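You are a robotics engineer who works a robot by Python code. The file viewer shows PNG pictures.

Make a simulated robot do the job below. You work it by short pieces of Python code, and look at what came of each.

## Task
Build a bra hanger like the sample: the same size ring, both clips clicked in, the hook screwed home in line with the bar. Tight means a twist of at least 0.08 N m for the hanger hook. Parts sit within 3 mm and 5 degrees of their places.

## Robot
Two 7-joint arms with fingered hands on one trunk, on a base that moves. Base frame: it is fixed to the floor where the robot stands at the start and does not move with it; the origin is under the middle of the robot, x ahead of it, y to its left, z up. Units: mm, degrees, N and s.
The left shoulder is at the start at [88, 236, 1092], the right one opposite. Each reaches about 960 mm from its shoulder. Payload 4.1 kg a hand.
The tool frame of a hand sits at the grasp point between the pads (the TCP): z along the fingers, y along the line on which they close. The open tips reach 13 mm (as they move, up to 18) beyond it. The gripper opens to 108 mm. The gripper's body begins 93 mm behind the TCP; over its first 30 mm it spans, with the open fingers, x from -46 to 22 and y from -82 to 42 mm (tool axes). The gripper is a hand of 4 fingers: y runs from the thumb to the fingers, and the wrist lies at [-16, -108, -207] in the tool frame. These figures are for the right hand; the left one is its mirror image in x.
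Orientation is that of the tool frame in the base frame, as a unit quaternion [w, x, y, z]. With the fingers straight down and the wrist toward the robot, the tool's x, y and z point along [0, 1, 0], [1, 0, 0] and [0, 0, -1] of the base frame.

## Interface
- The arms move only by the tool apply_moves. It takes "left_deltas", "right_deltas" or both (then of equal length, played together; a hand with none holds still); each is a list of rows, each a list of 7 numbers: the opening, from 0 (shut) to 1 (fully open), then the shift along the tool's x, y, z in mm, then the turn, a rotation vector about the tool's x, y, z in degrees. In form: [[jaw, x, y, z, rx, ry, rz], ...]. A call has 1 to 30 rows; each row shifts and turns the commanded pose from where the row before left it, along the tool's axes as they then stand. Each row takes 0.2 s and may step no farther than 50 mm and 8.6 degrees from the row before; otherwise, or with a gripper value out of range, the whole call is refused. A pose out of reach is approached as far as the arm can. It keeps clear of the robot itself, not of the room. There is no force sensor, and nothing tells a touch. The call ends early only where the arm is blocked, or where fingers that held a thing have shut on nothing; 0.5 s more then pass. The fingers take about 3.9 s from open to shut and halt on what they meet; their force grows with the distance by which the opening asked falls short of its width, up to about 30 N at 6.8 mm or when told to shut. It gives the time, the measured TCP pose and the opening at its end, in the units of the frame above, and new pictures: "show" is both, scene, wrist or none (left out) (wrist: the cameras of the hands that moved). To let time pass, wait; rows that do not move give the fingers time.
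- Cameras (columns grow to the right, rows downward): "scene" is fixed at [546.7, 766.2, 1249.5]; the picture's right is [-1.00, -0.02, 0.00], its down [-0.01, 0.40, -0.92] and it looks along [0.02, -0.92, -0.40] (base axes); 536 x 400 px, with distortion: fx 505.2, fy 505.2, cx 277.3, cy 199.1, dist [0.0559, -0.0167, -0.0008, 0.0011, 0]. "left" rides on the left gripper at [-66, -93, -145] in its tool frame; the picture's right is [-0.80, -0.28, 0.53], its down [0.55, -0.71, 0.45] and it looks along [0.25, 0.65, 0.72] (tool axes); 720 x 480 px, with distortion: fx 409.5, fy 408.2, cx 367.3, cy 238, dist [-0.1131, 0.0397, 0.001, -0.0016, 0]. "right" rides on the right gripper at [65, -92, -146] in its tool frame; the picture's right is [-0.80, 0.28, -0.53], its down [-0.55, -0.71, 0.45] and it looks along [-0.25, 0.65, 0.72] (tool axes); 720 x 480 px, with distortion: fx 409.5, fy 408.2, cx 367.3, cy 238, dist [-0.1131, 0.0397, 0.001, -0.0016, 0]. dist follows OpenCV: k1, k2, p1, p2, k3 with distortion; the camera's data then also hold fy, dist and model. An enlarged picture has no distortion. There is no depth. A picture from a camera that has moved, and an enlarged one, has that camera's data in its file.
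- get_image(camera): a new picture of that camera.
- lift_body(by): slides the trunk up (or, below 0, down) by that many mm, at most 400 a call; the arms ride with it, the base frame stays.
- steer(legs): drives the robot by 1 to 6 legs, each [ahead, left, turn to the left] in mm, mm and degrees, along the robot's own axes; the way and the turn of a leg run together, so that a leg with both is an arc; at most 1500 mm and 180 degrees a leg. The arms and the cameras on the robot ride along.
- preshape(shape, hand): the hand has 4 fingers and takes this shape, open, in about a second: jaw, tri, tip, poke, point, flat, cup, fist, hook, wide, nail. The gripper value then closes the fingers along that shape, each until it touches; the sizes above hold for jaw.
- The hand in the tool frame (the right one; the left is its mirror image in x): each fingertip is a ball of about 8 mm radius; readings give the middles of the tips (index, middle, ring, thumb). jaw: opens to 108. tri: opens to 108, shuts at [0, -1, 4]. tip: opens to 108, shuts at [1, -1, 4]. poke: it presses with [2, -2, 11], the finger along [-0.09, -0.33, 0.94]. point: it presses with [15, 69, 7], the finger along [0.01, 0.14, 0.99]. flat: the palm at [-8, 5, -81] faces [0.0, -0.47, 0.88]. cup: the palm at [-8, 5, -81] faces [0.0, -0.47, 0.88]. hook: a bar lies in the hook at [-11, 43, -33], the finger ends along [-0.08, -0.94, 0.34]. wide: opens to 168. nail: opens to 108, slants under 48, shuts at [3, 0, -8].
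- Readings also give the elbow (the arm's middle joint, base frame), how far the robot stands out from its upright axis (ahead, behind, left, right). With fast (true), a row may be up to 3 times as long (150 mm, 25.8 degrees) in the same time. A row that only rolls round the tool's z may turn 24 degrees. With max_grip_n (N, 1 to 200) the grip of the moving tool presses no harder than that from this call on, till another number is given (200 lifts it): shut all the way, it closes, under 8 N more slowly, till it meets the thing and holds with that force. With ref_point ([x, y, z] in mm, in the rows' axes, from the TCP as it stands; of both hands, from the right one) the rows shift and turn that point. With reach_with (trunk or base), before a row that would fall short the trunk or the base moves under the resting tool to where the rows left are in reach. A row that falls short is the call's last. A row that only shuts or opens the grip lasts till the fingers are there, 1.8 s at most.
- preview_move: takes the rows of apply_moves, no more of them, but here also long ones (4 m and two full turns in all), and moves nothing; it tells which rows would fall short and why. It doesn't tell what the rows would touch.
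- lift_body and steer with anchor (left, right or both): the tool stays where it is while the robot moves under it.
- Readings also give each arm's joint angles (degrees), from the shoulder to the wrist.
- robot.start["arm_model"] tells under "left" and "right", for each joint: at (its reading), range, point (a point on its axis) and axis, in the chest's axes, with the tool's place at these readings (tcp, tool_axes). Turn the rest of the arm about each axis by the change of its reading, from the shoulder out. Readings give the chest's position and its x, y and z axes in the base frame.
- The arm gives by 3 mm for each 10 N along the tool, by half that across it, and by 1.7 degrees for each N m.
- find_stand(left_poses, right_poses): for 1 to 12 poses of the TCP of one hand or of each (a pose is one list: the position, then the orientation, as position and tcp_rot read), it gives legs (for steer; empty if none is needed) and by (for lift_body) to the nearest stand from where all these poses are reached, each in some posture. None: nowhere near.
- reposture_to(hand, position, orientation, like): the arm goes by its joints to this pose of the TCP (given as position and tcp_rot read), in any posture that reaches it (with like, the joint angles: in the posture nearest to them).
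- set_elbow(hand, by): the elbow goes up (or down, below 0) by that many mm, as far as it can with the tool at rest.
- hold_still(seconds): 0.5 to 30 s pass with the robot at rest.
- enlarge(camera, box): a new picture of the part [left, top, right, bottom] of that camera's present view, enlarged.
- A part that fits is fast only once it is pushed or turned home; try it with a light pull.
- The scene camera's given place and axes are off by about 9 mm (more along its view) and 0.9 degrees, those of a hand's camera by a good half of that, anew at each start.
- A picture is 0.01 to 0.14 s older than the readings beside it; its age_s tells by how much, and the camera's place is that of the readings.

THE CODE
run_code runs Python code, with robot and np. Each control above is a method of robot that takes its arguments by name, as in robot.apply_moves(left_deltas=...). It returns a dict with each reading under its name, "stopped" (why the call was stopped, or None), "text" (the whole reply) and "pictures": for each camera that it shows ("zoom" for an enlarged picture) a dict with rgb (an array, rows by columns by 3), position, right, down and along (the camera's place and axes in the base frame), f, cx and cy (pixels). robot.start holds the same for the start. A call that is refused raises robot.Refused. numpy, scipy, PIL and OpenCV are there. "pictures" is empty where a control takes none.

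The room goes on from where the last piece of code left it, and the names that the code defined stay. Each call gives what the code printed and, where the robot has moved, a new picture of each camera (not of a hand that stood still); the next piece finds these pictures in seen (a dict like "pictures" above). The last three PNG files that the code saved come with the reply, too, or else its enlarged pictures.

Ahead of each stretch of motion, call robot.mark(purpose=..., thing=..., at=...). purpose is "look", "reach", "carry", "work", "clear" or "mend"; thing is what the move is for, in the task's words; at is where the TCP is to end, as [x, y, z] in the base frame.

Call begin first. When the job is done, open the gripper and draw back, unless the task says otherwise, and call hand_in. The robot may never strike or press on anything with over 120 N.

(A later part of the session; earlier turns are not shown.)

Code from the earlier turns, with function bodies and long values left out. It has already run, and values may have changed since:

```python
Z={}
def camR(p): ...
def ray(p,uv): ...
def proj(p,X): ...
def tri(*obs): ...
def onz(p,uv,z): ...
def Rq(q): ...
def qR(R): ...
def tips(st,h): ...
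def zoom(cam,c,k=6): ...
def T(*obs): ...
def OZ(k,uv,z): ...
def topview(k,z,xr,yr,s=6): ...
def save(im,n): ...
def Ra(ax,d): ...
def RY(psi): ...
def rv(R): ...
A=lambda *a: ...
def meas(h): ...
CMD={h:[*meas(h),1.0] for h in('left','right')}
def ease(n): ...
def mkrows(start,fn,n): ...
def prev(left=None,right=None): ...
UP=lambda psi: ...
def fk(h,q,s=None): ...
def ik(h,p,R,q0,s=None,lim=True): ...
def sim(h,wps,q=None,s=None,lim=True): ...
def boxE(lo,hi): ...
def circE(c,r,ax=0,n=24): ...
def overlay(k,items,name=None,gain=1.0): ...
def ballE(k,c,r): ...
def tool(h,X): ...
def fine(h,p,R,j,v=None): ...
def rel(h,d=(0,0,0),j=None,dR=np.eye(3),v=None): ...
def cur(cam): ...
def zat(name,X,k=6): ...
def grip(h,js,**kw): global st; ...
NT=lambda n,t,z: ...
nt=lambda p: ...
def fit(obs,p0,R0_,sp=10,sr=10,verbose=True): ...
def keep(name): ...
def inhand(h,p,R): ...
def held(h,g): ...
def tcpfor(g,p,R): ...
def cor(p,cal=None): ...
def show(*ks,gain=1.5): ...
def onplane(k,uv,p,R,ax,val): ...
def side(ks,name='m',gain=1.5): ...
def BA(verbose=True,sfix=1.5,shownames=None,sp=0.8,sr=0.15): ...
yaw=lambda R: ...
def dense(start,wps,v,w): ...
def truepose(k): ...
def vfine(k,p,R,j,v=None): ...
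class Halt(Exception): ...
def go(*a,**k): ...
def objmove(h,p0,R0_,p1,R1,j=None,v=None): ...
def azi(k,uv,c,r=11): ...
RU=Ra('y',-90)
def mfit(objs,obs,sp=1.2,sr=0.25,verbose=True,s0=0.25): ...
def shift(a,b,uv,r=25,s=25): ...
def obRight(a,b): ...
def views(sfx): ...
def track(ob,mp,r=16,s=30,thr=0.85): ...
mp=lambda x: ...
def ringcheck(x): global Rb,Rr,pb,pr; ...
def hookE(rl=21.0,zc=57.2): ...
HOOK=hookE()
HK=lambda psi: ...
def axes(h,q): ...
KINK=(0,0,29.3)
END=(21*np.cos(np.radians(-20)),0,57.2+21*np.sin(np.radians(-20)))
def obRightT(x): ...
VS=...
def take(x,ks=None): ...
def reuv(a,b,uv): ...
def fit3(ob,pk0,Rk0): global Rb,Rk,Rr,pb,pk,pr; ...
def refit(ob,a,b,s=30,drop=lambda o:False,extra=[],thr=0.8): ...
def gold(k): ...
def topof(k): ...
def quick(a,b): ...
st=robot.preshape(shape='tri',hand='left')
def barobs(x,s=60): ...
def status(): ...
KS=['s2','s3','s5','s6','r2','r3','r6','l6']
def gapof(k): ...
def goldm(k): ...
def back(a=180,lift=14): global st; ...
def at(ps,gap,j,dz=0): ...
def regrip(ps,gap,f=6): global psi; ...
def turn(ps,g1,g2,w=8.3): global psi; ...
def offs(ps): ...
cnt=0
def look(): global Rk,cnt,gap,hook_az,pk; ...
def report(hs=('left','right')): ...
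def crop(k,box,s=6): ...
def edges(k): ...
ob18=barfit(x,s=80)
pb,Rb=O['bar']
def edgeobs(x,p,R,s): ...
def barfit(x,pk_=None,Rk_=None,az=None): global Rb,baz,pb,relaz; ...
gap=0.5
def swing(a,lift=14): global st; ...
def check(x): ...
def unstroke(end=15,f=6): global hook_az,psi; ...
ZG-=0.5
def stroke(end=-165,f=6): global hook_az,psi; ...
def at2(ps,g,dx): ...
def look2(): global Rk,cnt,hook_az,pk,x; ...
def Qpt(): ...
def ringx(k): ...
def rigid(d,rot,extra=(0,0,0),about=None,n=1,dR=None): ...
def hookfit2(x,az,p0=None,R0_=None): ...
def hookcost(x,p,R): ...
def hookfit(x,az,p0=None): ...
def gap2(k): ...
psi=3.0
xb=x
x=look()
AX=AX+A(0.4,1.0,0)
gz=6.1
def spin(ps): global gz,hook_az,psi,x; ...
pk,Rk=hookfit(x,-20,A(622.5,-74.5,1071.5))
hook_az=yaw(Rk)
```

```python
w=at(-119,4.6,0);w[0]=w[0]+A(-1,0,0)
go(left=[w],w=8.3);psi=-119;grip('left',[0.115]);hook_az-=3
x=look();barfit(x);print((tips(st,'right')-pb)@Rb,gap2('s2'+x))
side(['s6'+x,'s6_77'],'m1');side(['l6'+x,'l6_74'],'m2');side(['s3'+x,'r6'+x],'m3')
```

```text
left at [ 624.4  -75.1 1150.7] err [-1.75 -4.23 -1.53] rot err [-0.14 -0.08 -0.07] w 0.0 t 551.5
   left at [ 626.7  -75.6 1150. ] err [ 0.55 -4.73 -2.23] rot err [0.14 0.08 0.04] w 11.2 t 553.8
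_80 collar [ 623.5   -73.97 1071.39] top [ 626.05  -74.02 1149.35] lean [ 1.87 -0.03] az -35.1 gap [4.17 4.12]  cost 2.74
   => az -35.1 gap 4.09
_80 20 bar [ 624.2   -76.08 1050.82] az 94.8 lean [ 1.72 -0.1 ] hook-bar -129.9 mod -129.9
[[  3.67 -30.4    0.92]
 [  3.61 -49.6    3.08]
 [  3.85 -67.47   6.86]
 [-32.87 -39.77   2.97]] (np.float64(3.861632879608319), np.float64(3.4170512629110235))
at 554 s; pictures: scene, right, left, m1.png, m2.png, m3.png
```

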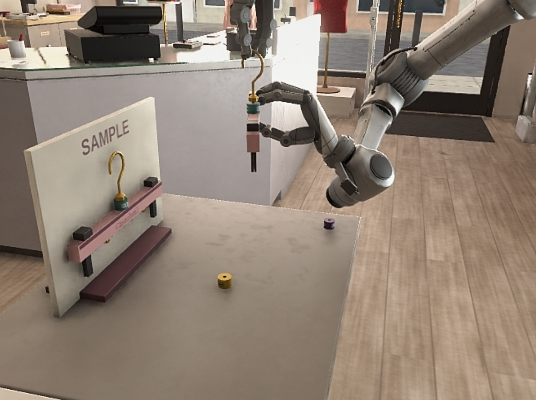

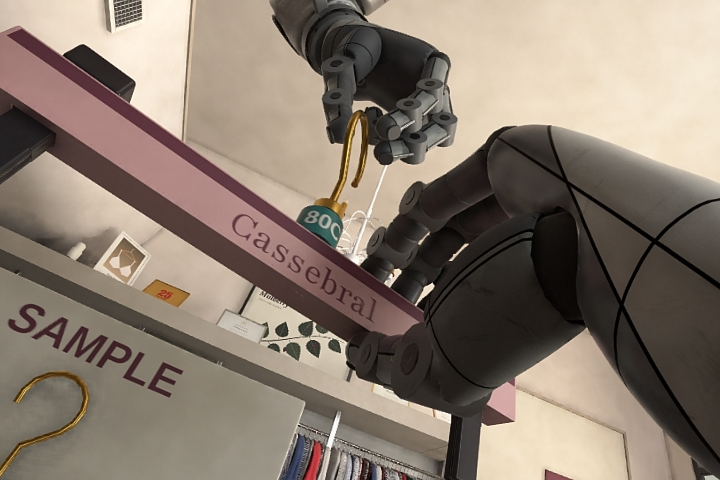

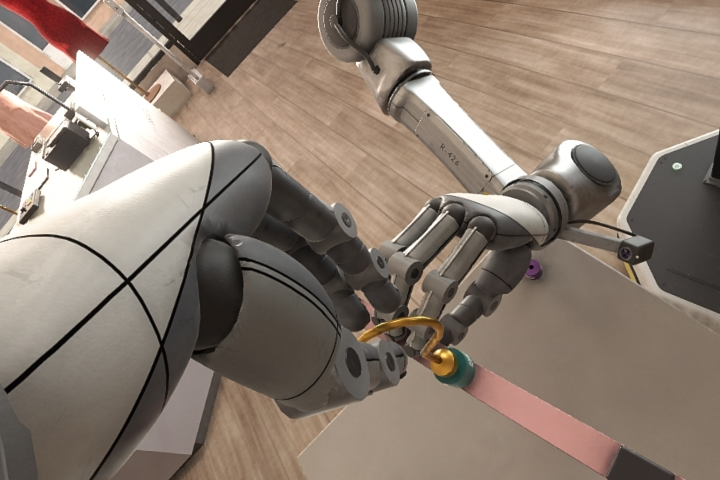

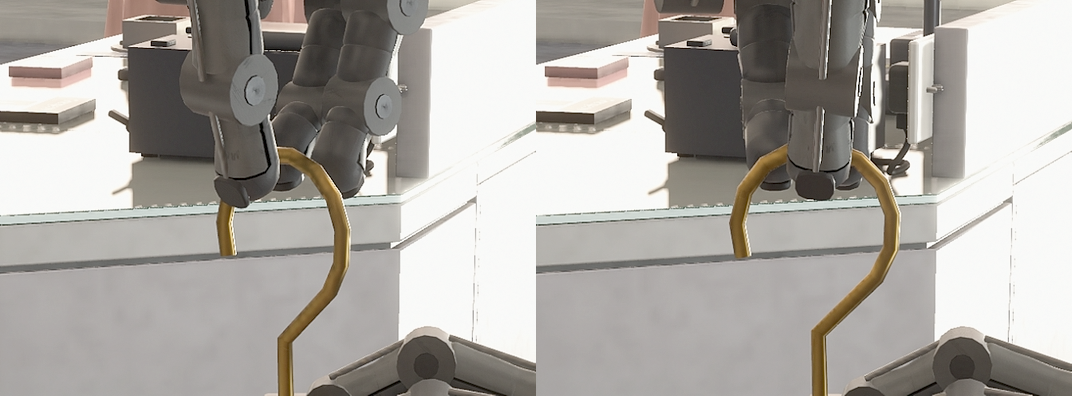

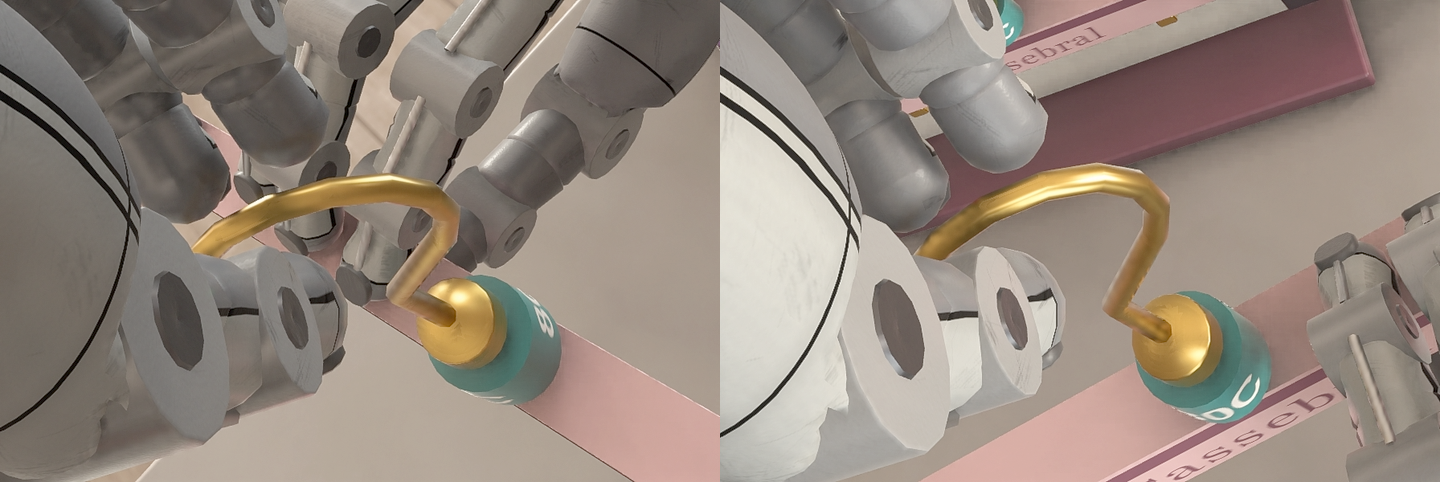

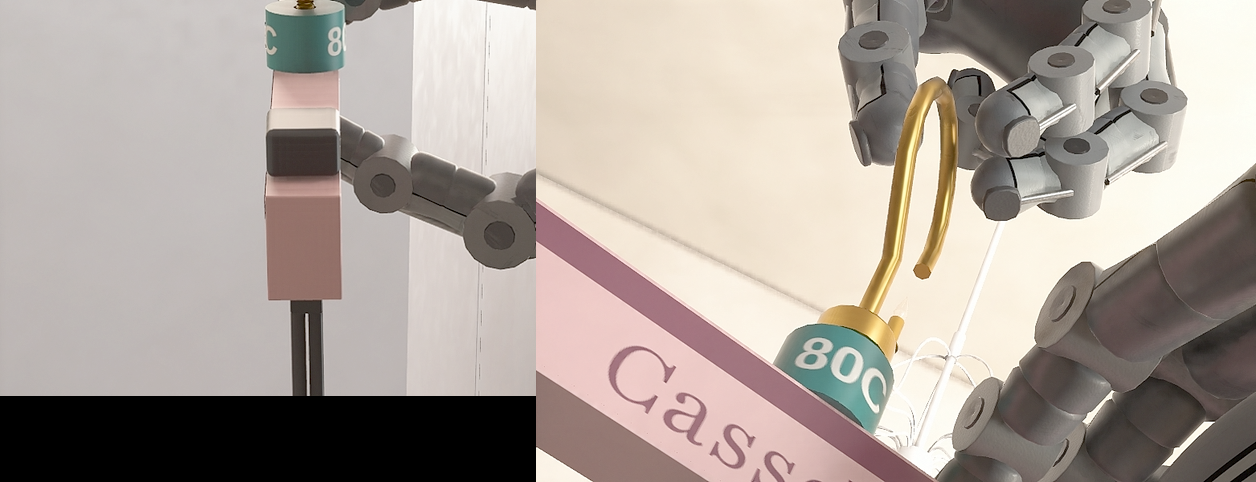

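```python
go(left=[rel('left',(0,0,0.6),dR=Ra('z',-3))],n=1);psi-=3;grip('left',[0.0],max_grip_n=6)
x=look();barfit(x);xa=x
for dz,da in((2.6,8),(1.3,2),(1.0,1),(1.0,0)):
    if gap>4.9:break
    go(left=[rel('left',(0,0,dz),dR=Ra('z',da))],n=3);psi+=da
    x=look();barfit(x)
print(psi,CMD['left'][0]-at(psi,0,0)[0])
side(['s6'+x,'s6'+xa],'m1');side(['l6'+x,'r6'+x],'m2');side(['s2'+x,'s2'+xa],'m3')
```

```text
left at [ 626.7  -76.9 1150.6] err [ 0.55 -6.03 -2.23] rot err [0.14 0.08 0.06] w 11.2 t 554.5
   left at [ 626.5  -76.8 1150.5] err [ 0.35 -5.93 -2.33] rot err [0.14 0.08 0.06] w 0.0 t 555.4
_81 collar [ 623.84  -74.05 1071.43] top [ 625.59  -73.53 1149.41] lean [1.29 0.38] az -35.3 gap [4.2  4.19]  cost 2.84
   => az -35.3 gap 4.06
_81 20 bar [ 624.09  -75.53 1050.75] az 94.6 lean [1.5  0.03] hook-bar -129.9 mod -129.9
   left at [ 625.   -76.6 1152. ] err [-1.15 -5.73 -3.43] rot err [ 0.2  -0.16 -0.01] w 0.0 t 556.5
_82 collar [ 623.11  -74.18 1072.87] top [ 624.45  -74.01 1150.86] lean [0.99 0.13] az -31.9 gap [4.12 3.98]  cost 2.91
   => az -31.9 gap 3.97
_82 20 bar [ 623.08  -76.15 1053.87] az 94.7 lean [4.24 0.4 ] hook-bar -126.7 mod -126.7
   left at [ 626.4  -75.7 1155.4] err [ 0.25 -4.83 -1.33] rot err [ 0.  -0.   0.1] w 0.0 t 557.6
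_83 collar [ 624.15  -73.   1076.82] top [ 625.6   -74.46 1154.79] lean [ 1.06 -1.07] az -25.6 gap [9.66 9.69]  cost 2.85
   => az -25.6 gap 9.82
_83 20 bar [ 623.5   -74.37 1051.28] az 94.5 lean [ 1.79 -0.04] hook-bar -120.0 mod -120.0
-112 [-1.15 -0.17  9.14]
at 558 s; pictures: scene, left, m1.png, m2.png, m3.png
```

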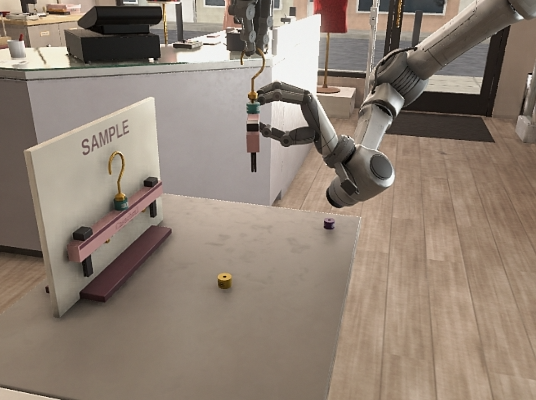

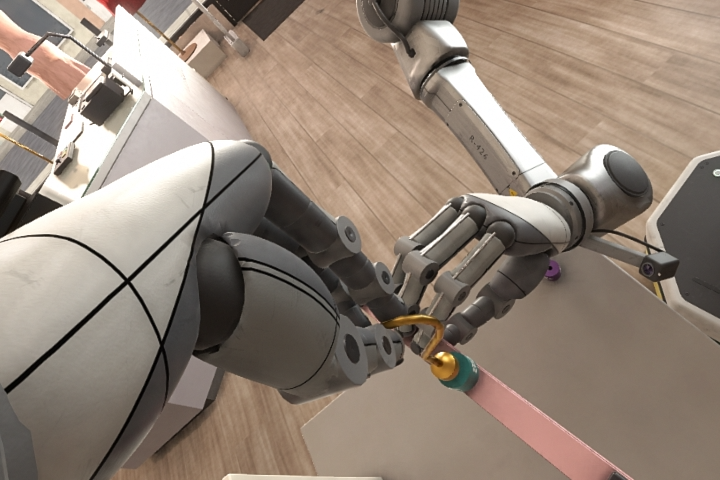

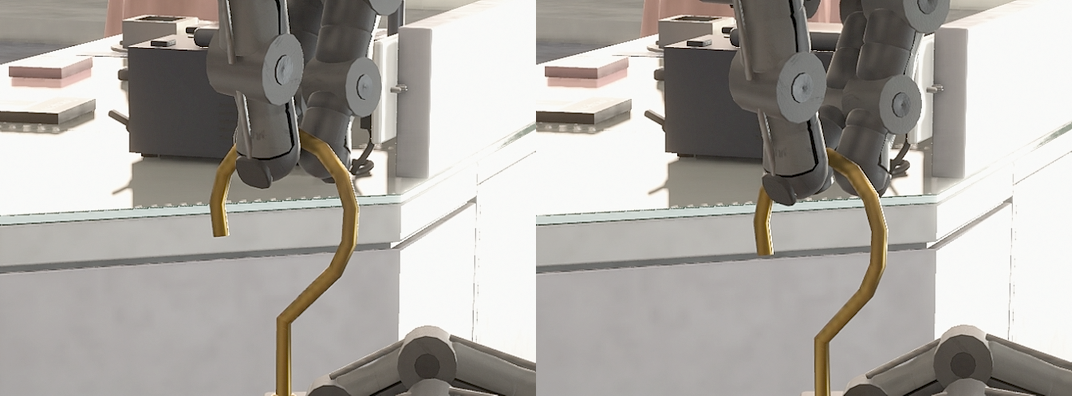

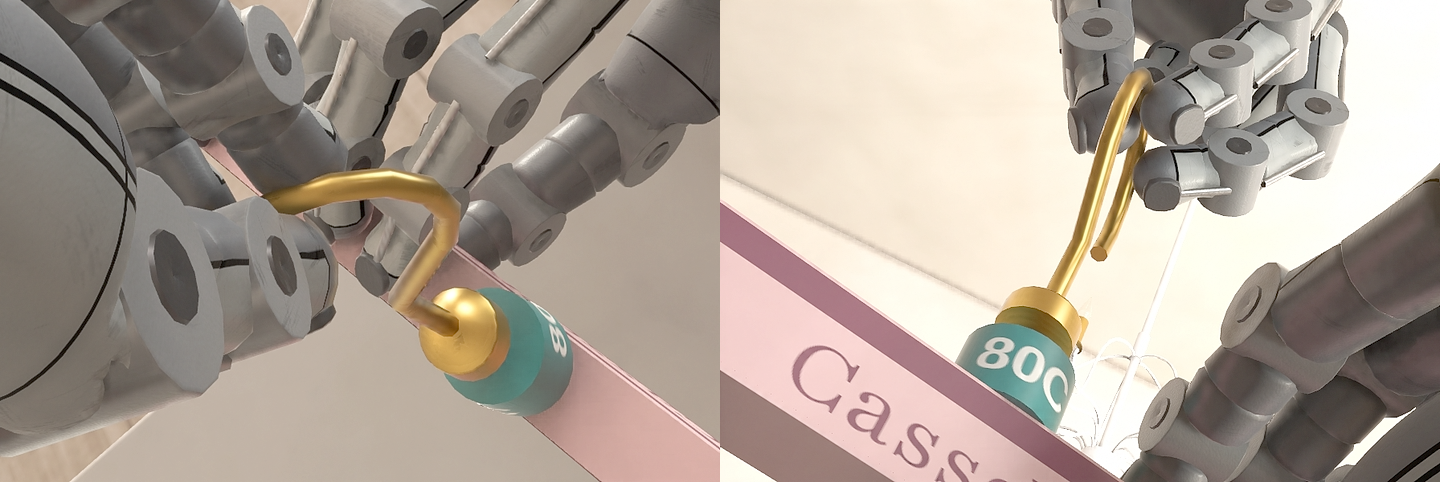

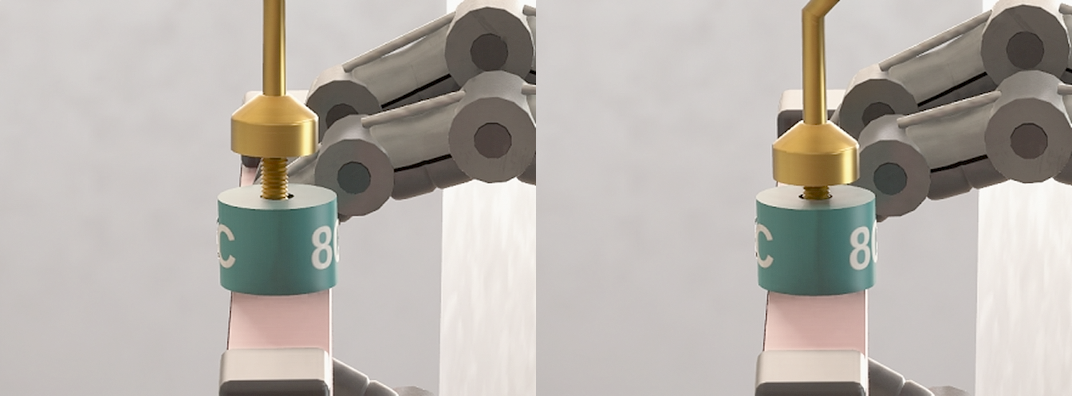

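```python
pbn=A(623.1,-74.1,1051.3)
def tiperr(): return pk+Rk@A(0,0,-25)-pbn
def spin(ps,gt=8.3):
    global psi,hook_az,x
    e=tiperr();d=offs(ps)-offs(psi)+A(-0.7*e[0],-0.7*e[1],0.7*(gt-gap))
    go(left=[rel('left',d,dR=Ra('z',ps-psi))],w=7);hook_az+=ps-psi;psi=ps
    x=look();barfit(x);print('   tip',tiperr());assert 5.5<gap<12.5 and np.linalg.norm(tiperr()[:2])<4
for ps in(-72,-32,7):spin(ps)
side(['s6'+x,'s6_76'],'m1');side(['l6'+x,'r6'+x],'m2');side(['s2'+x,'s2_80'],'m3')
```

```text
left at [ 626.7  -76.1 1154.4] err [ 0.22 -5.09 -1.07] rot err [-0.13  0.1  -0.05] w 0.0 t 559.5
_84 collar [ 615.27  -54.91 1079.68] top [ 624.72  -71.22 1155.37] lean [  6.94 -11.98] az 22.5 gap [ 2.74 14.91]  cost 6.14
   => az 22.7 gap 11.04
_84 16 bar [ 619.43  -61.54 1063.26] az 91.7 lean [ 6.11 -8.03] hook-bar -69.0 mod -69.0
   tip [-10.86  24.42   4.12]
Traceback (most recent call last):
  File "code200", line 8, in <module>
    for ps in(-72,-32,7):spin(ps)
                         ~~~~^^^^
  File "code200", line 7, in spin
    x=look();barfit(x);print('   tip',tiperr());assert 5.5<gap<12.5 and np.linalg.norm(tiperr()[:2])<4
                                                       ^^^^^^^^^^^^^^^^^^^^^^^^^^^^^^^^^^^^^^^^^^^^^^^
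AssertionError
at 560 s; pictures: scene, left, 1438_zoom.png, 1439_zoom.png, 1440_zoom.png
```

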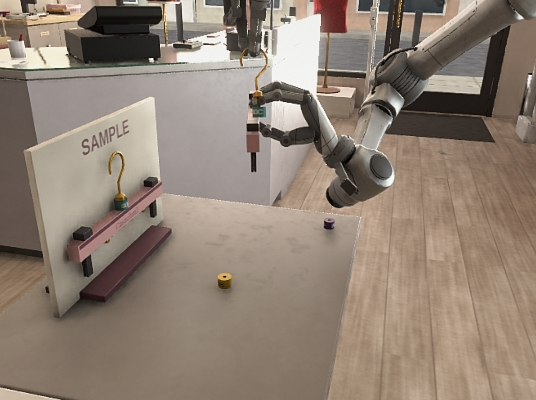

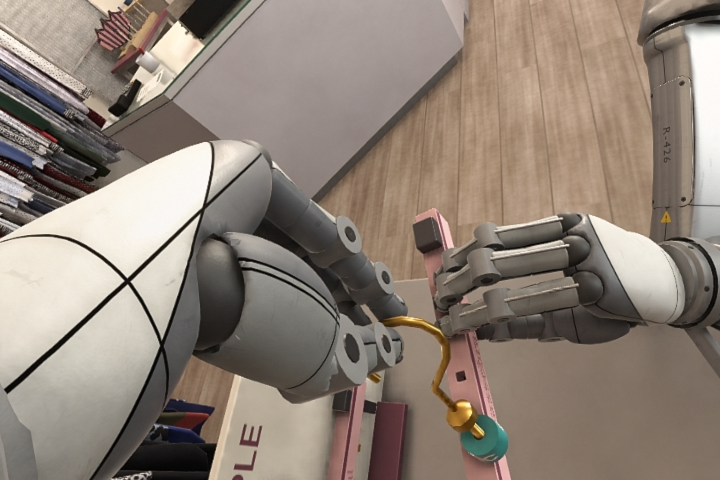

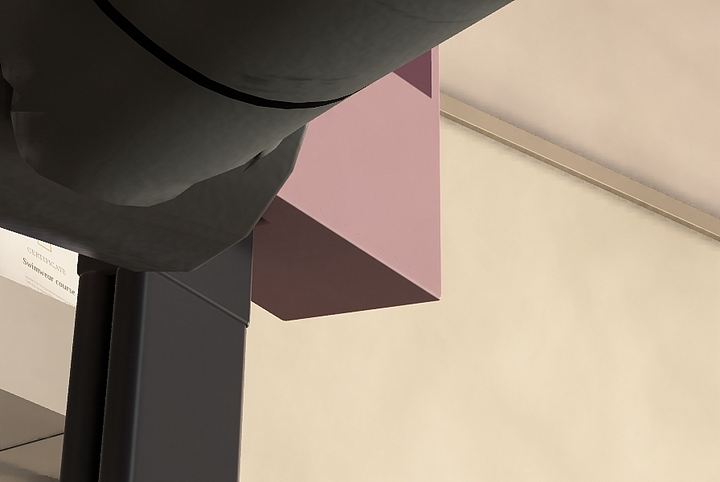

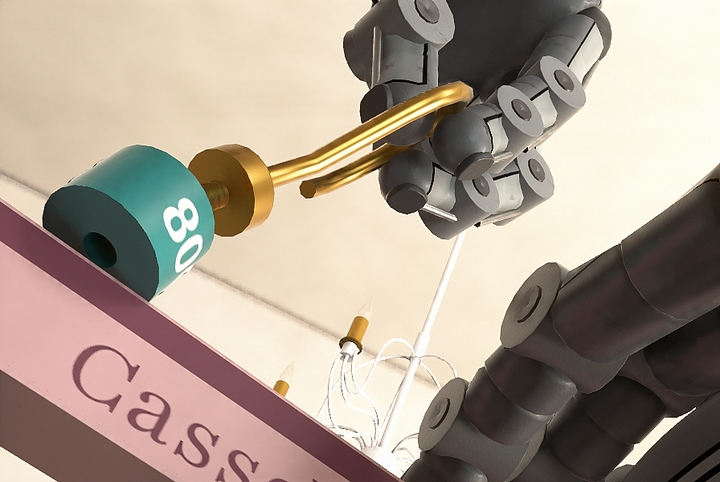

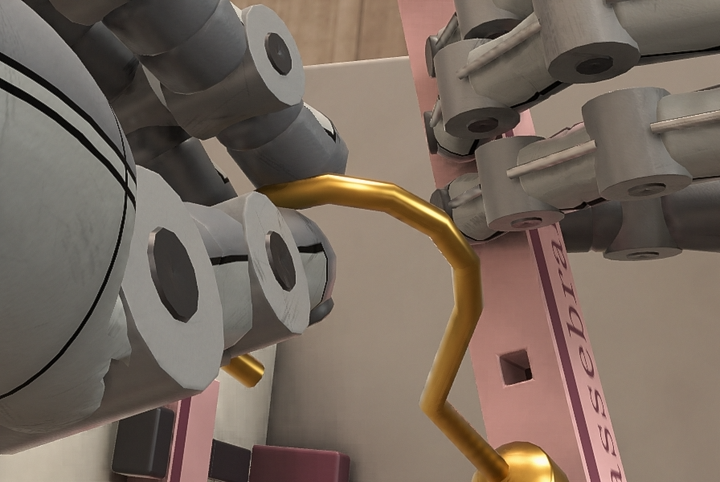

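```python
Z['a1']=zoom('scene',(258,104),9);Z['a2']=zoom('right',(268,166),6);Z['a3']=zoom('left',(478,432),6);Z['a4']=zoom('left',(460,376),6);Z['a5']=zoom('left',(385,335),5)
take('_84b',KS)
side(['a1','s5_84b'],'m1');side(['a2','a3'],'m2');side(['a4','a5'],'m3')
print(np.abs(Z['r6_84b']['rgb'].astype(int)-Z['r6_84']['rgb']).mean(),shift('r6_84','r6_84b',(230,190),40,10))
print(st['left_fingertips'])
```

```text
3.506802289841709 (array([230.  , 190.01]), np.float32(0.9996682))
[[-9.7, 6.2, 4.1], [8.4, 7.5, 3.9], [27.4, -5.3, -70.9], [-0.7, -8.4, 2.1]]
at 560 s; pictures: m1.png, m2.png, m3.png
```

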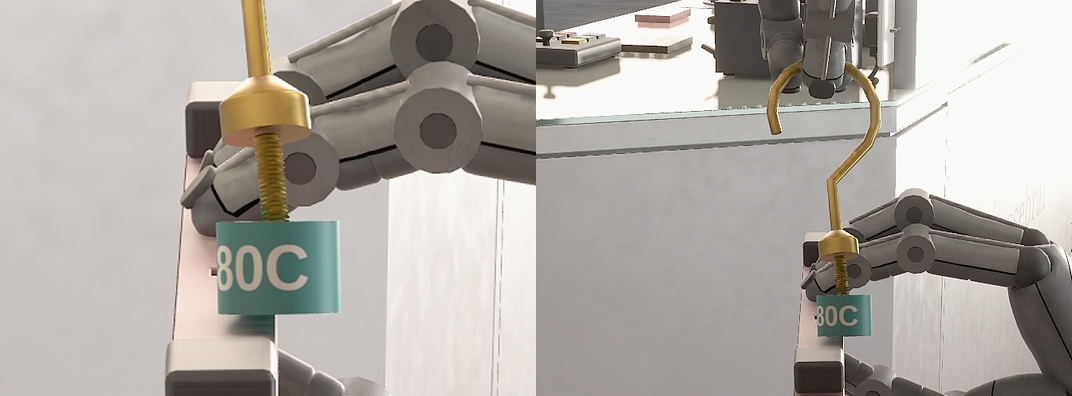

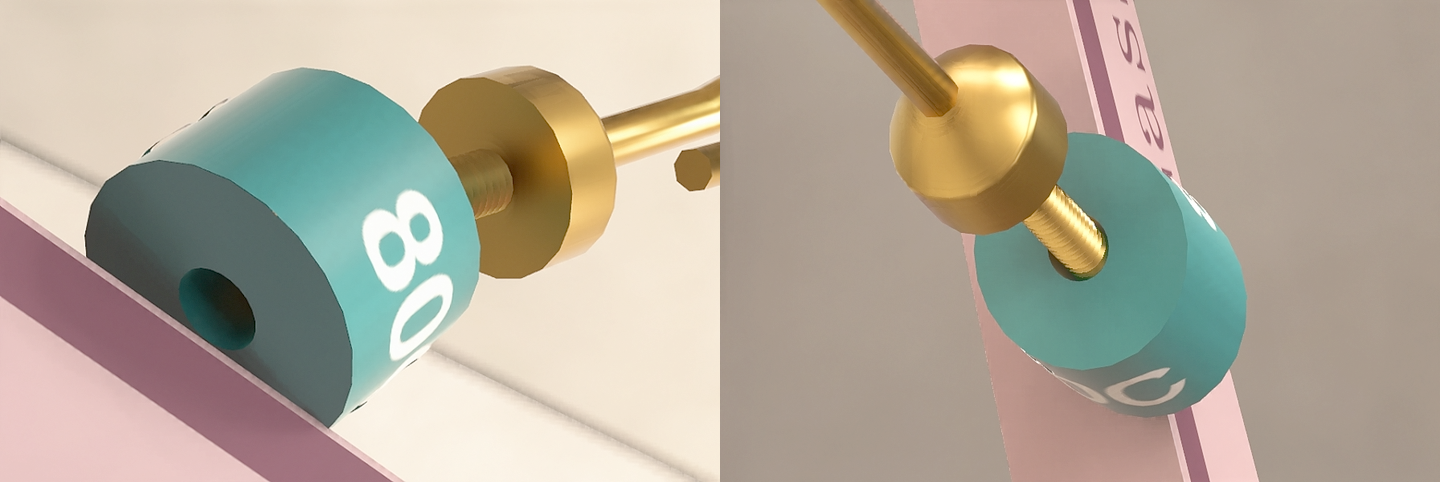

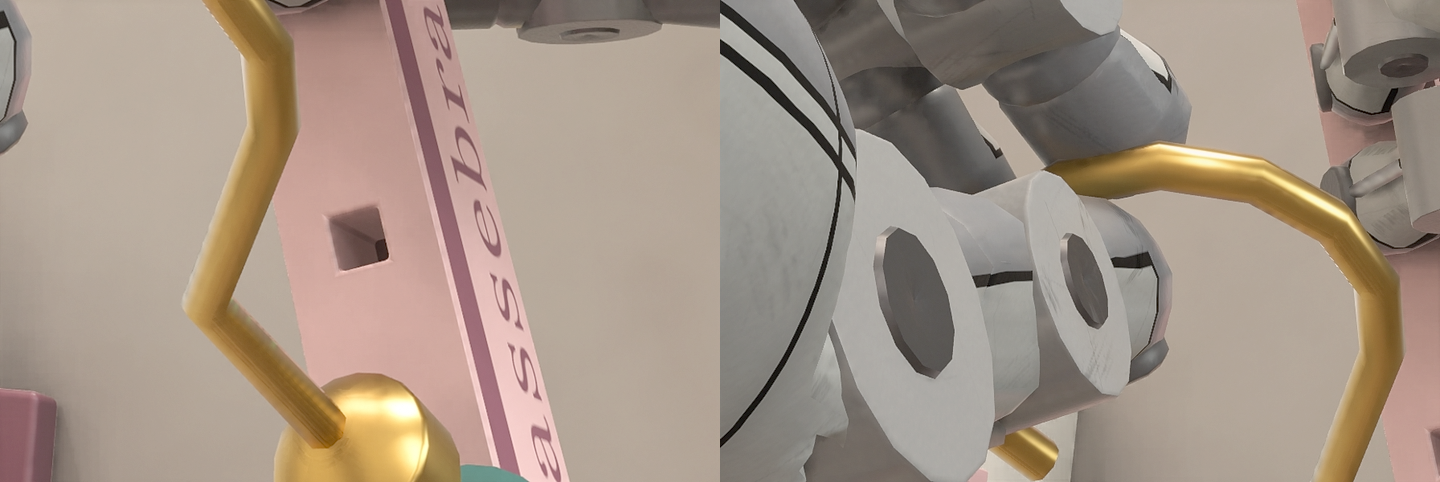

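```python
x='_84b'
F=((0,0,9),(0,50,9));B_=((0,0,-9),(0,50,-9))
obk=[('k','a1',(220,122),'cyl',8),('k','a1',(311,115),'cyl',8),('k','a1',(259,200),'cyl',2.5),('k','a1',(287,200),'cyl',2.5),('k','s5'+x,(294,183),KINK),('k','s5'+x,(240,132),END),
('k','a2',(450,81),'c',0,8),('k','a2',(515,279),'c',0,8),('k','a2',(567,212),'c',0,8),('k','a2',(693,170),END),('k','a3',(170,145),'c',6,8),('k','a3',(245,206),'c',6,8),('k','a3',(317,130),'c',6,8),('k','a4',(203,308),KINK),('k','r6'+x,(318,160),KINK)]
obr=[('ring','a1',(217,270),'cyl',11),('ring','a1',(340,270),'cyl',11),('ring','a1',(277,222),(0,0,16)),('ring','a1',(280,313),(0,0,0)),
('ring','a2',(85,240),'c',0,11),('ring','a2',(160,160),'c',0,11),('ring','a2',(352,370),'c',0,11),('ring','a2',(217,308),(0,0,0)),('ring','a2',(300,68),'c',16,11),('ring','a2',(480,240),'c',16,11),
('ring','a3',(255,255),'c',16,11),('ring','a3',(365,368),'c',16,11),('ring','a3',(468,250),'c',16,11),('ring','a3',(359,249),(0,0,16))]
obb=[('bar','a4',(360,238),(0,0,0)),('bar','a4',(272,215))+B_,('bar','a4',(308,385))+B_,('bar','a4',(392,60))+F,('bar','a4',(493,470))+F,('bar','a2',(0,198))+F,('bar','a2',(402,481))+F,('bar','a1',(187,170))+B_,('bar','a1',(173,335))+B_,('bar','a3',(288,478))+B_,('bar','a3',(463,480))+F]+track([o for o in ob18 if o[1][:2]=='r3'],{'r3_18':'r3'+x},r=16,s=220,thr=0.75)
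O=mfit({'bar':(A(623.5,-74.3,1051.3),Ra('z',4.5)@RU,10,10),'ring':(A(612,-37,1054),Ra('x',13),10,A(10,10,.1)),'k':(A(614,-46,1083),Ra('x',21)@Ra('y',6)@Ra('z',18),10,10)},obk+obr+obb)
pb,Rb=O['bar'];pr,Rr=O['ring'];pk,Rk=O['k']
def rep3():
    B=lambda X:((X-pb)@Rb)[[2,1,0]]*A(-1,1,1)
    D=lambda d:(d@Rb)[[2,1]]*A(-1,1)*57.3
    print('bar frame (rear,left,up): ring base',B(pr),'ring top',B(pr+16*Rr[:,2]),'ring lean',D(Rr[:,2]),'\n tip',B(pk-25*Rk[:,2]),'hook top',B(pk+78*Rk[:,2]),'hook lean',D(Rk[:,2]),'az',yaw(Rk),'engaged',(pr+16*Rr[:,2]-(pk-25*Rk[:,2]))@Rr[:,2],'bar up',Rb[:2,0]*57.3)
rep3();print(((tips(st,'left')-pk)@Rk)[[0,1,3]])
```

```text
bar p [ 623.6   -74.62 1051.72] rot [-0.18  0.97  4.31] z axis [-1.   -0.08  0.02] sd [0.59 1.15 0.64 0.27 0.91 0.13]
ring p [ 610.57  -33.51 1054.  ] rot [14.21  3.43 -0.39] z axis [ 0.06 -0.25  0.97] sd [0.57 0.98 0.62 0.9  0.86 0.1 ]
k p [ 614.06  -44.1  1083.97] rot [26.21  5.59 13.45] z axis [ 0.15 -0.43  0.89] sd [0.56 1.   0.61 0.65 0.43 1.17]
left [ 0.5  -0.12  0.02 -0.12  0.17  0.05]
right [-0.38 -0.26  0.13 -0.1  -0.14 -0.39]
scene [-0.05 -0.03  0.06  0.   -0.01  0.  ]
res [-0.08  0.23  0.03 -0.1   0.41 -0.42  0.15  0.5  -0.19  0.5  -0.48  0.17 -0.27 -0.3   0.21  0.36  0.39 -0.02 -0.9   0.68 -0.12 -0.1  -0.01 -0.09 -0.04  0.01
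  0.11 -0.13  0.07  0.01  0.07  0.26 -0.09  0.06 -0.24 -0.06  0.03 -0.01 -0.38  0.2   0.13 -0.    0.22  0.1   0.01 -0.09 -0.22 -0.12  0.05  0.05  0.16  0.21
  0.   -0.18]
bar frame (rear,left,up): ring base [-9.94 41.96  2.22] ring top [-9.57 37.94 17.7 ] ring lean [  1.33 -14.42] 
 tip [-10.22  42.     9.85] hook top [ -0.12  -3.07 101.91] hook lean [  5.62 -25.08] az 14.256725838326199 engaged 8.632593890658088 bar up [0.97 0.22]
[[-7.62 -6.96 77.45]
 [10.5  -6.67 78.31]
 [ 0.34  7.61 72.7 ]]
at 560 s; pictures: none, as the robot has not moved
```

```python
robot.mark(purpose="mend",thing="size ring",at=[635,-75,1153])
go(left=[rel('left',(5.0,0.8,-0.8))],n=6)
VS.update({'a1':('scene',(258,104),9),'a2':('right',(268,166),6),'a3':('left',(478,432),6),'a6':('right',(290,175),2.6)})
def look3():
    global cnt,x
    cnt+=1;x='_%d'%cnt;take(x,KS+['a1','a2','a3','a6'])
    side(['a1'+x,'s5'+x],'m1');side(['a2'+x,'a3'+x],'m2');side(['a6'+x,'l6'+x],'m3')
look3()
```

```text
left at [ 631.7  -76.4 1153.4] err [ 0.22 -6.19 -1.27] rot err [-0.13  0.1  -0.05] w 0.0 t 561.5
at 562 s; pictures: scene, left, m1.png, m2.png, m3.png
```

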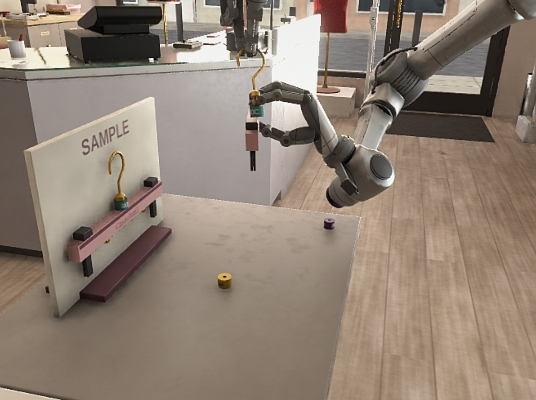

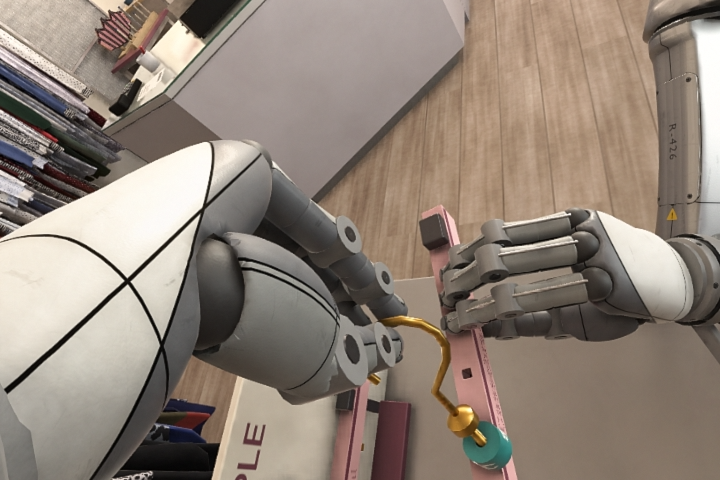

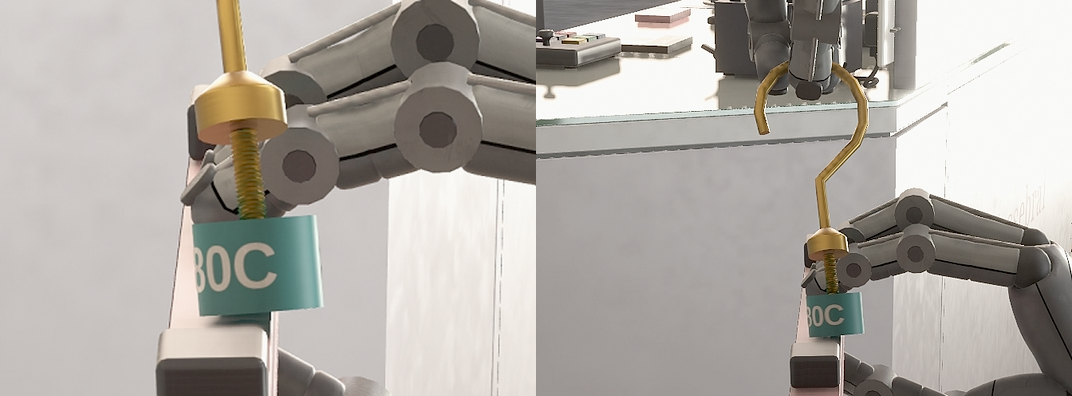

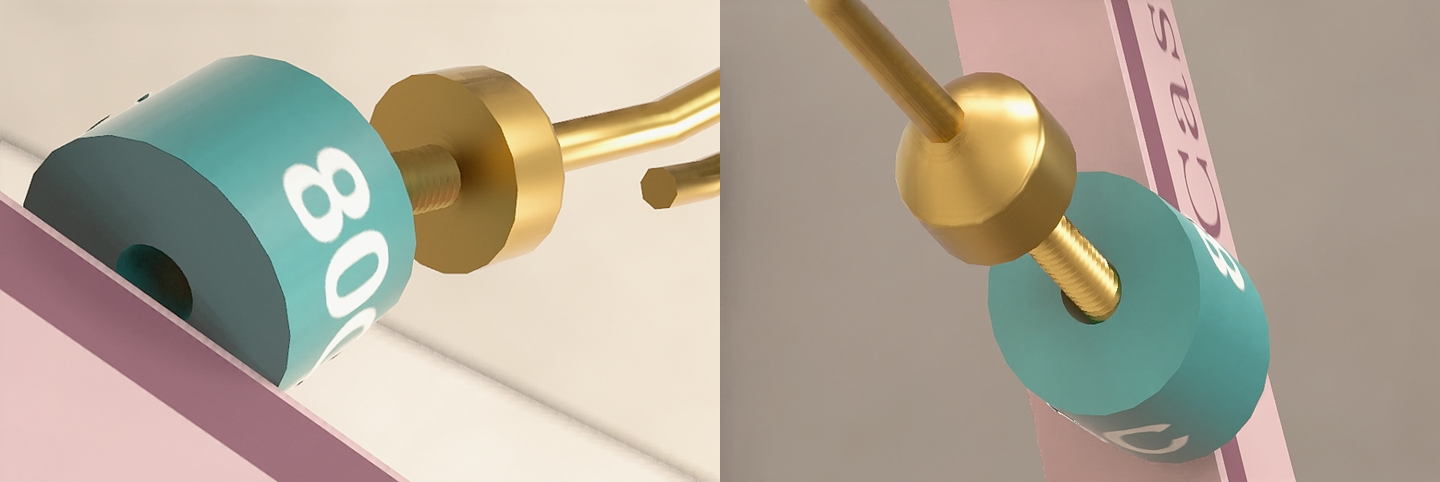

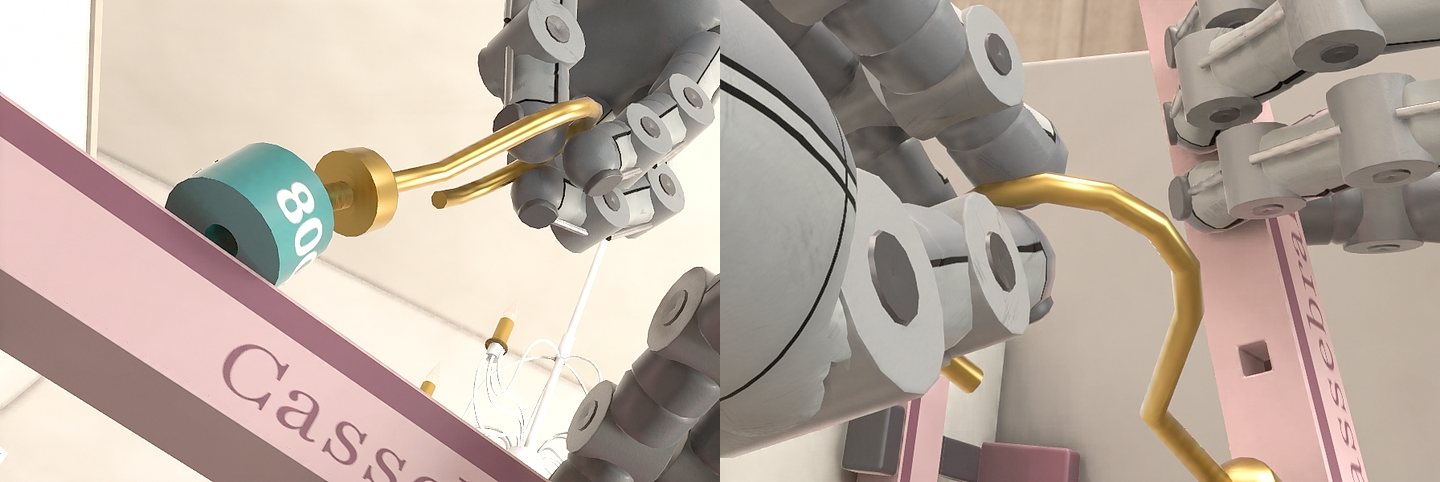

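```python
a1,a2,a3,a6='a1'+x,'a2'+x,'a3'+x,'a6'+x
obk=[('k',a1,(196,120),'cyl',8),('k',a1,(287,111),'cyl',8),('k',a1,(236,200),'cyl',2.5),('k',a1,(264,200),'cyl',2.5),('k','s5'+x,(283,181),KINK),('k','s5'+x,(228,131),END),
('k',a2,(398,78),'c',0,8),('k',a2,(460,274),'c',0,8),('k',a2,(516,206),'c',0,8),('k',a2,(659,188),END),('k',a3,(175,175),'c',6,8),('k',a3,(250,235),'c',6,8),('k',a3,(324,158),'c',6,8),('k','l6'+x,(432,417),KINK),('k',a6,(445,170),KINK)]
obr=[('ring',a1,(196,270),'cyl',11),('ring',a1,(320,262),'cyl',11),('ring',a1,(254,219),(0,0,16)),('ring',a1,(262,311),(0,0,0)),
('ring',a2,(30,178),'c',0,11),('ring',a2,(105,135),'c',0,11),('ring',a2,(290,335),'c',0,11),('ring',a2,(154,285),(0,0,0)),('ring',a2,(250,56),'c',16,11),('ring',a2,(415,215),'c',16,11),
('ring',a3,(267,300),'c',16,11),('ring',a3,(378,415),'c',16,11),('ring',a3,(481,290),'c',16,11),('ring',a3,(372,292),(0,0,16))]
obb=[('bar','l6'+x,(534,358),(0,0,0)),('bar',a2,(0,191))+F,('bar',a2,(408,481))+F,('bar',a1,(186,160))+B_,('bar',a1,(169,325))+B_,('bar',a3,(325,478))+B_,('bar',a3,(502,480))+F,('bar',a3,(229,5))+B_,('bar',a3,(385,2))+F]+track([o for o in ob18 if o[1][:2]=='r3'],{'r3_18':'r3'+x},r=16,s=220,thr=0.75)
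O=mfit({'bar':(pb,Rb,10,10),'ring':(pr,Rr,10,A(10,10,.1)),'k':(pk,Rk,10,10)},obk+obr+obb)
pb,Rb=O['bar'];pr,Rr=O['ring'];pk,Rk=O['k'];rep3();print(((tips(st,'left')-pk)@Rk)[[0,1,3]])
for ang in(10,20,30,40):
    W=rigid((4,0,0),0,about=pr,n=2,dR=Ra('x',-ang));print(ang,W[-1][0]);o=prev(left=W)
print(st['text'])
```

```text
bar p [ 624.05  -74.59 1052.51] rot [0.22 1.82 4.15] z axis [-1.   -0.07  0.03] sd [0.59 1.16 0.65 0.27 0.95 0.12]
ring p [ 613.4   -28.45 1055.52] rot [14.8   6.92 -0.81] z axis [ 0.12 -0.26  0.96] sd [0.57 0.98 0.62 0.96 0.85 0.1 ]
k p [ 618.02  -40.05 1085.57] rot [28.89  5.95 14.  ] z axis [ 0.16 -0.47  0.87] sd [0.56 1.   0.61 0.7  0.5  1.12]
left [ 0.68 -0.65 -0.16 -0.13  0.04 -0.05]
right [-0.75 -0.42  0.14  0.04 -0.14 -0.33]
scene [-0.07  0.02  0.1  -0.   -0.   -0.  ]
res [-0.11  0.21  0.06 -0.17  0.22 -0.32  0.12  0.45  0.05  0.41 -0.21  0.15 -0.24 -0.24  0.16  0.32  0.34 -0.11 -0.73  0.36 -0.13 -0.01 -0.1  -0.06 -0.06 -0.09
  0.22 -0.17  0.13  0.05  0.05  0.23 -0.07  0.24 -0.23 -0.07  0.05 -0.01 -0.06  0.11  0.05 -0.07 -0.06  0.06 -0.03  0.12 -0.18  0.05  0.19  0.11 -0.06 -0.07]
bar frame (rear,left,up): ring base [-7.37 46.8   2.54] ring top [-6.28 42.66 17.96] ring lean [  3.91 -14.82] 
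 tip [-6.97 46.82 10.83] hook top [  2.99  -1.68 101.15] hook lean [  5.54 -26.98] az 14.896149746861035 engaged 7.989796042772175 bar up [ 1.82 -0.15]
[[-7.93 -8.41 77.59]
 [10.19 -8.28 78.5 ]
 [ 0.2   5.83 72.18]]
10 [ 635.48  -52.39 1161.24]
every row is in reach
left fingertips at the last pose, as now bent (base frame): [[627.0, -68.0, 1156.0], [646.0, -64.0, 1156.0], [659.0, -33.0, 1227.0], [632.0, -52.0, 1155.0]]
20 [ 635.48  -33.7  1164.62]
every row is in reach
left fingertips at the last pose, as now bent (base frame): [[627.0, -50.0, 1161.0], [646.0, -46.0, 1161.0], [659.0, -3.0, 1225.0], [632.0, -34.0, 1158.0]]
30 [ 635.48  -14.71 1164.7 ]
every row is in reach
left fingertips at the last pose, as now bent (base frame): [[627.0, -31.0, 1163.0], [646.0, -27.0, 1162.0], [659.0, 26.0, 1218.0], [632.0, -16.0, 1157.0]]
40 [ 635.48    4.01 1161.48]
every row is in reach
left fingertips at the last pose, as now bent (base frame): [[627.0, -12.0, 1161.0], [646.0, -8.0, 1160.0], [659.0, 54.0, 1206.0], [632.0, 1.0, 1153.0]]
time_s: 561.5
left_position: [631.7, -76.4, 1153.4]
left_tcp_rot: [0.001, 0.988, 0.156, -0.001]
left_width: 0.0
left_shape: tri
left_fingertips: [[-9.7, 6.2, 4.1], [8.4, 7.5, 3.9], [27.4, -5.3, -70.9], [-0.7, -8.4, 2.1]]
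left_joint angles: [104.2, 41.0, -92.4, 101.5, 102.3, -36.9, 7.8]
left_elbow: [441.8, 322.4, 1437.6]
right_position: [623.2, -115.1, 1035.9]
right_tcp_rot: [0.488, 0.51, 0.491, 0.51]
right_width: 24.8
right_shape: jaw
right_fingertips: [[8.9, 19.0, 4.2], [-8.9, 20.0, 3.0], [-27.3, 20.6, 0.5], [-0.1, -16.1, 1.5]]
right_joint angles: [39.1, 37.5, -82.8, 89.8, -82.7, -92.4, 125.7]
right_elbow: [315.9, -419.9, 1054.1]
left joints allow a turn about the tool's z of: [100.0, -180.0]
trunk travel left (down, up): [-800.0, 140.0]
robot x, y, heading: [-5.8, 0.4, -0.3]
stands out: [689.0, 289.0, 394.0, 495.0]
chest position: [5.7, -0.5, 1293.6]
chest axes: [[1.0, 0.0, -0.0044], [0.0, 1.0, 0.0005], [0.0044, -0.0005, 1.0]]
at 562 s; pictures: scene
```

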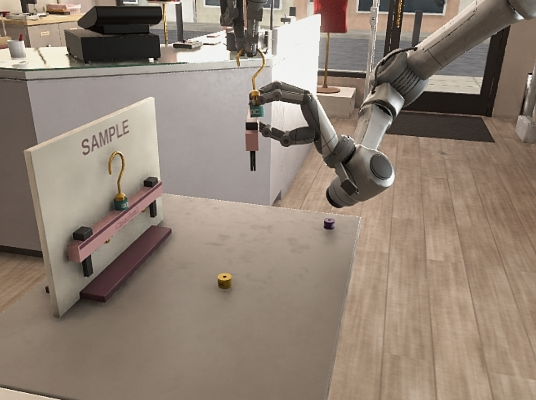

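```python
ob3=obk+obr+obb;x3=x
go(left=[rel('left',(5.0,-1.0,-0.6))],n=6,max_grip_n=3)
look3();print(st['left_fingertips'])
```

```text
left at [ 637.6  -77.5 1153. ] err [ 1.12 -6.29 -1.07] rot err [-0.13  0.1  -0.05] w 0.0 t 563.2
[[-10.3, 5.7, 4.4], [8.4, 7.5, 3.9], [27.4, -5.9, -65.5], [-0.7, -8.4, 2.1]]
at 563 s; pictures: scene, left, m1.png, m2.png, m3.png
```

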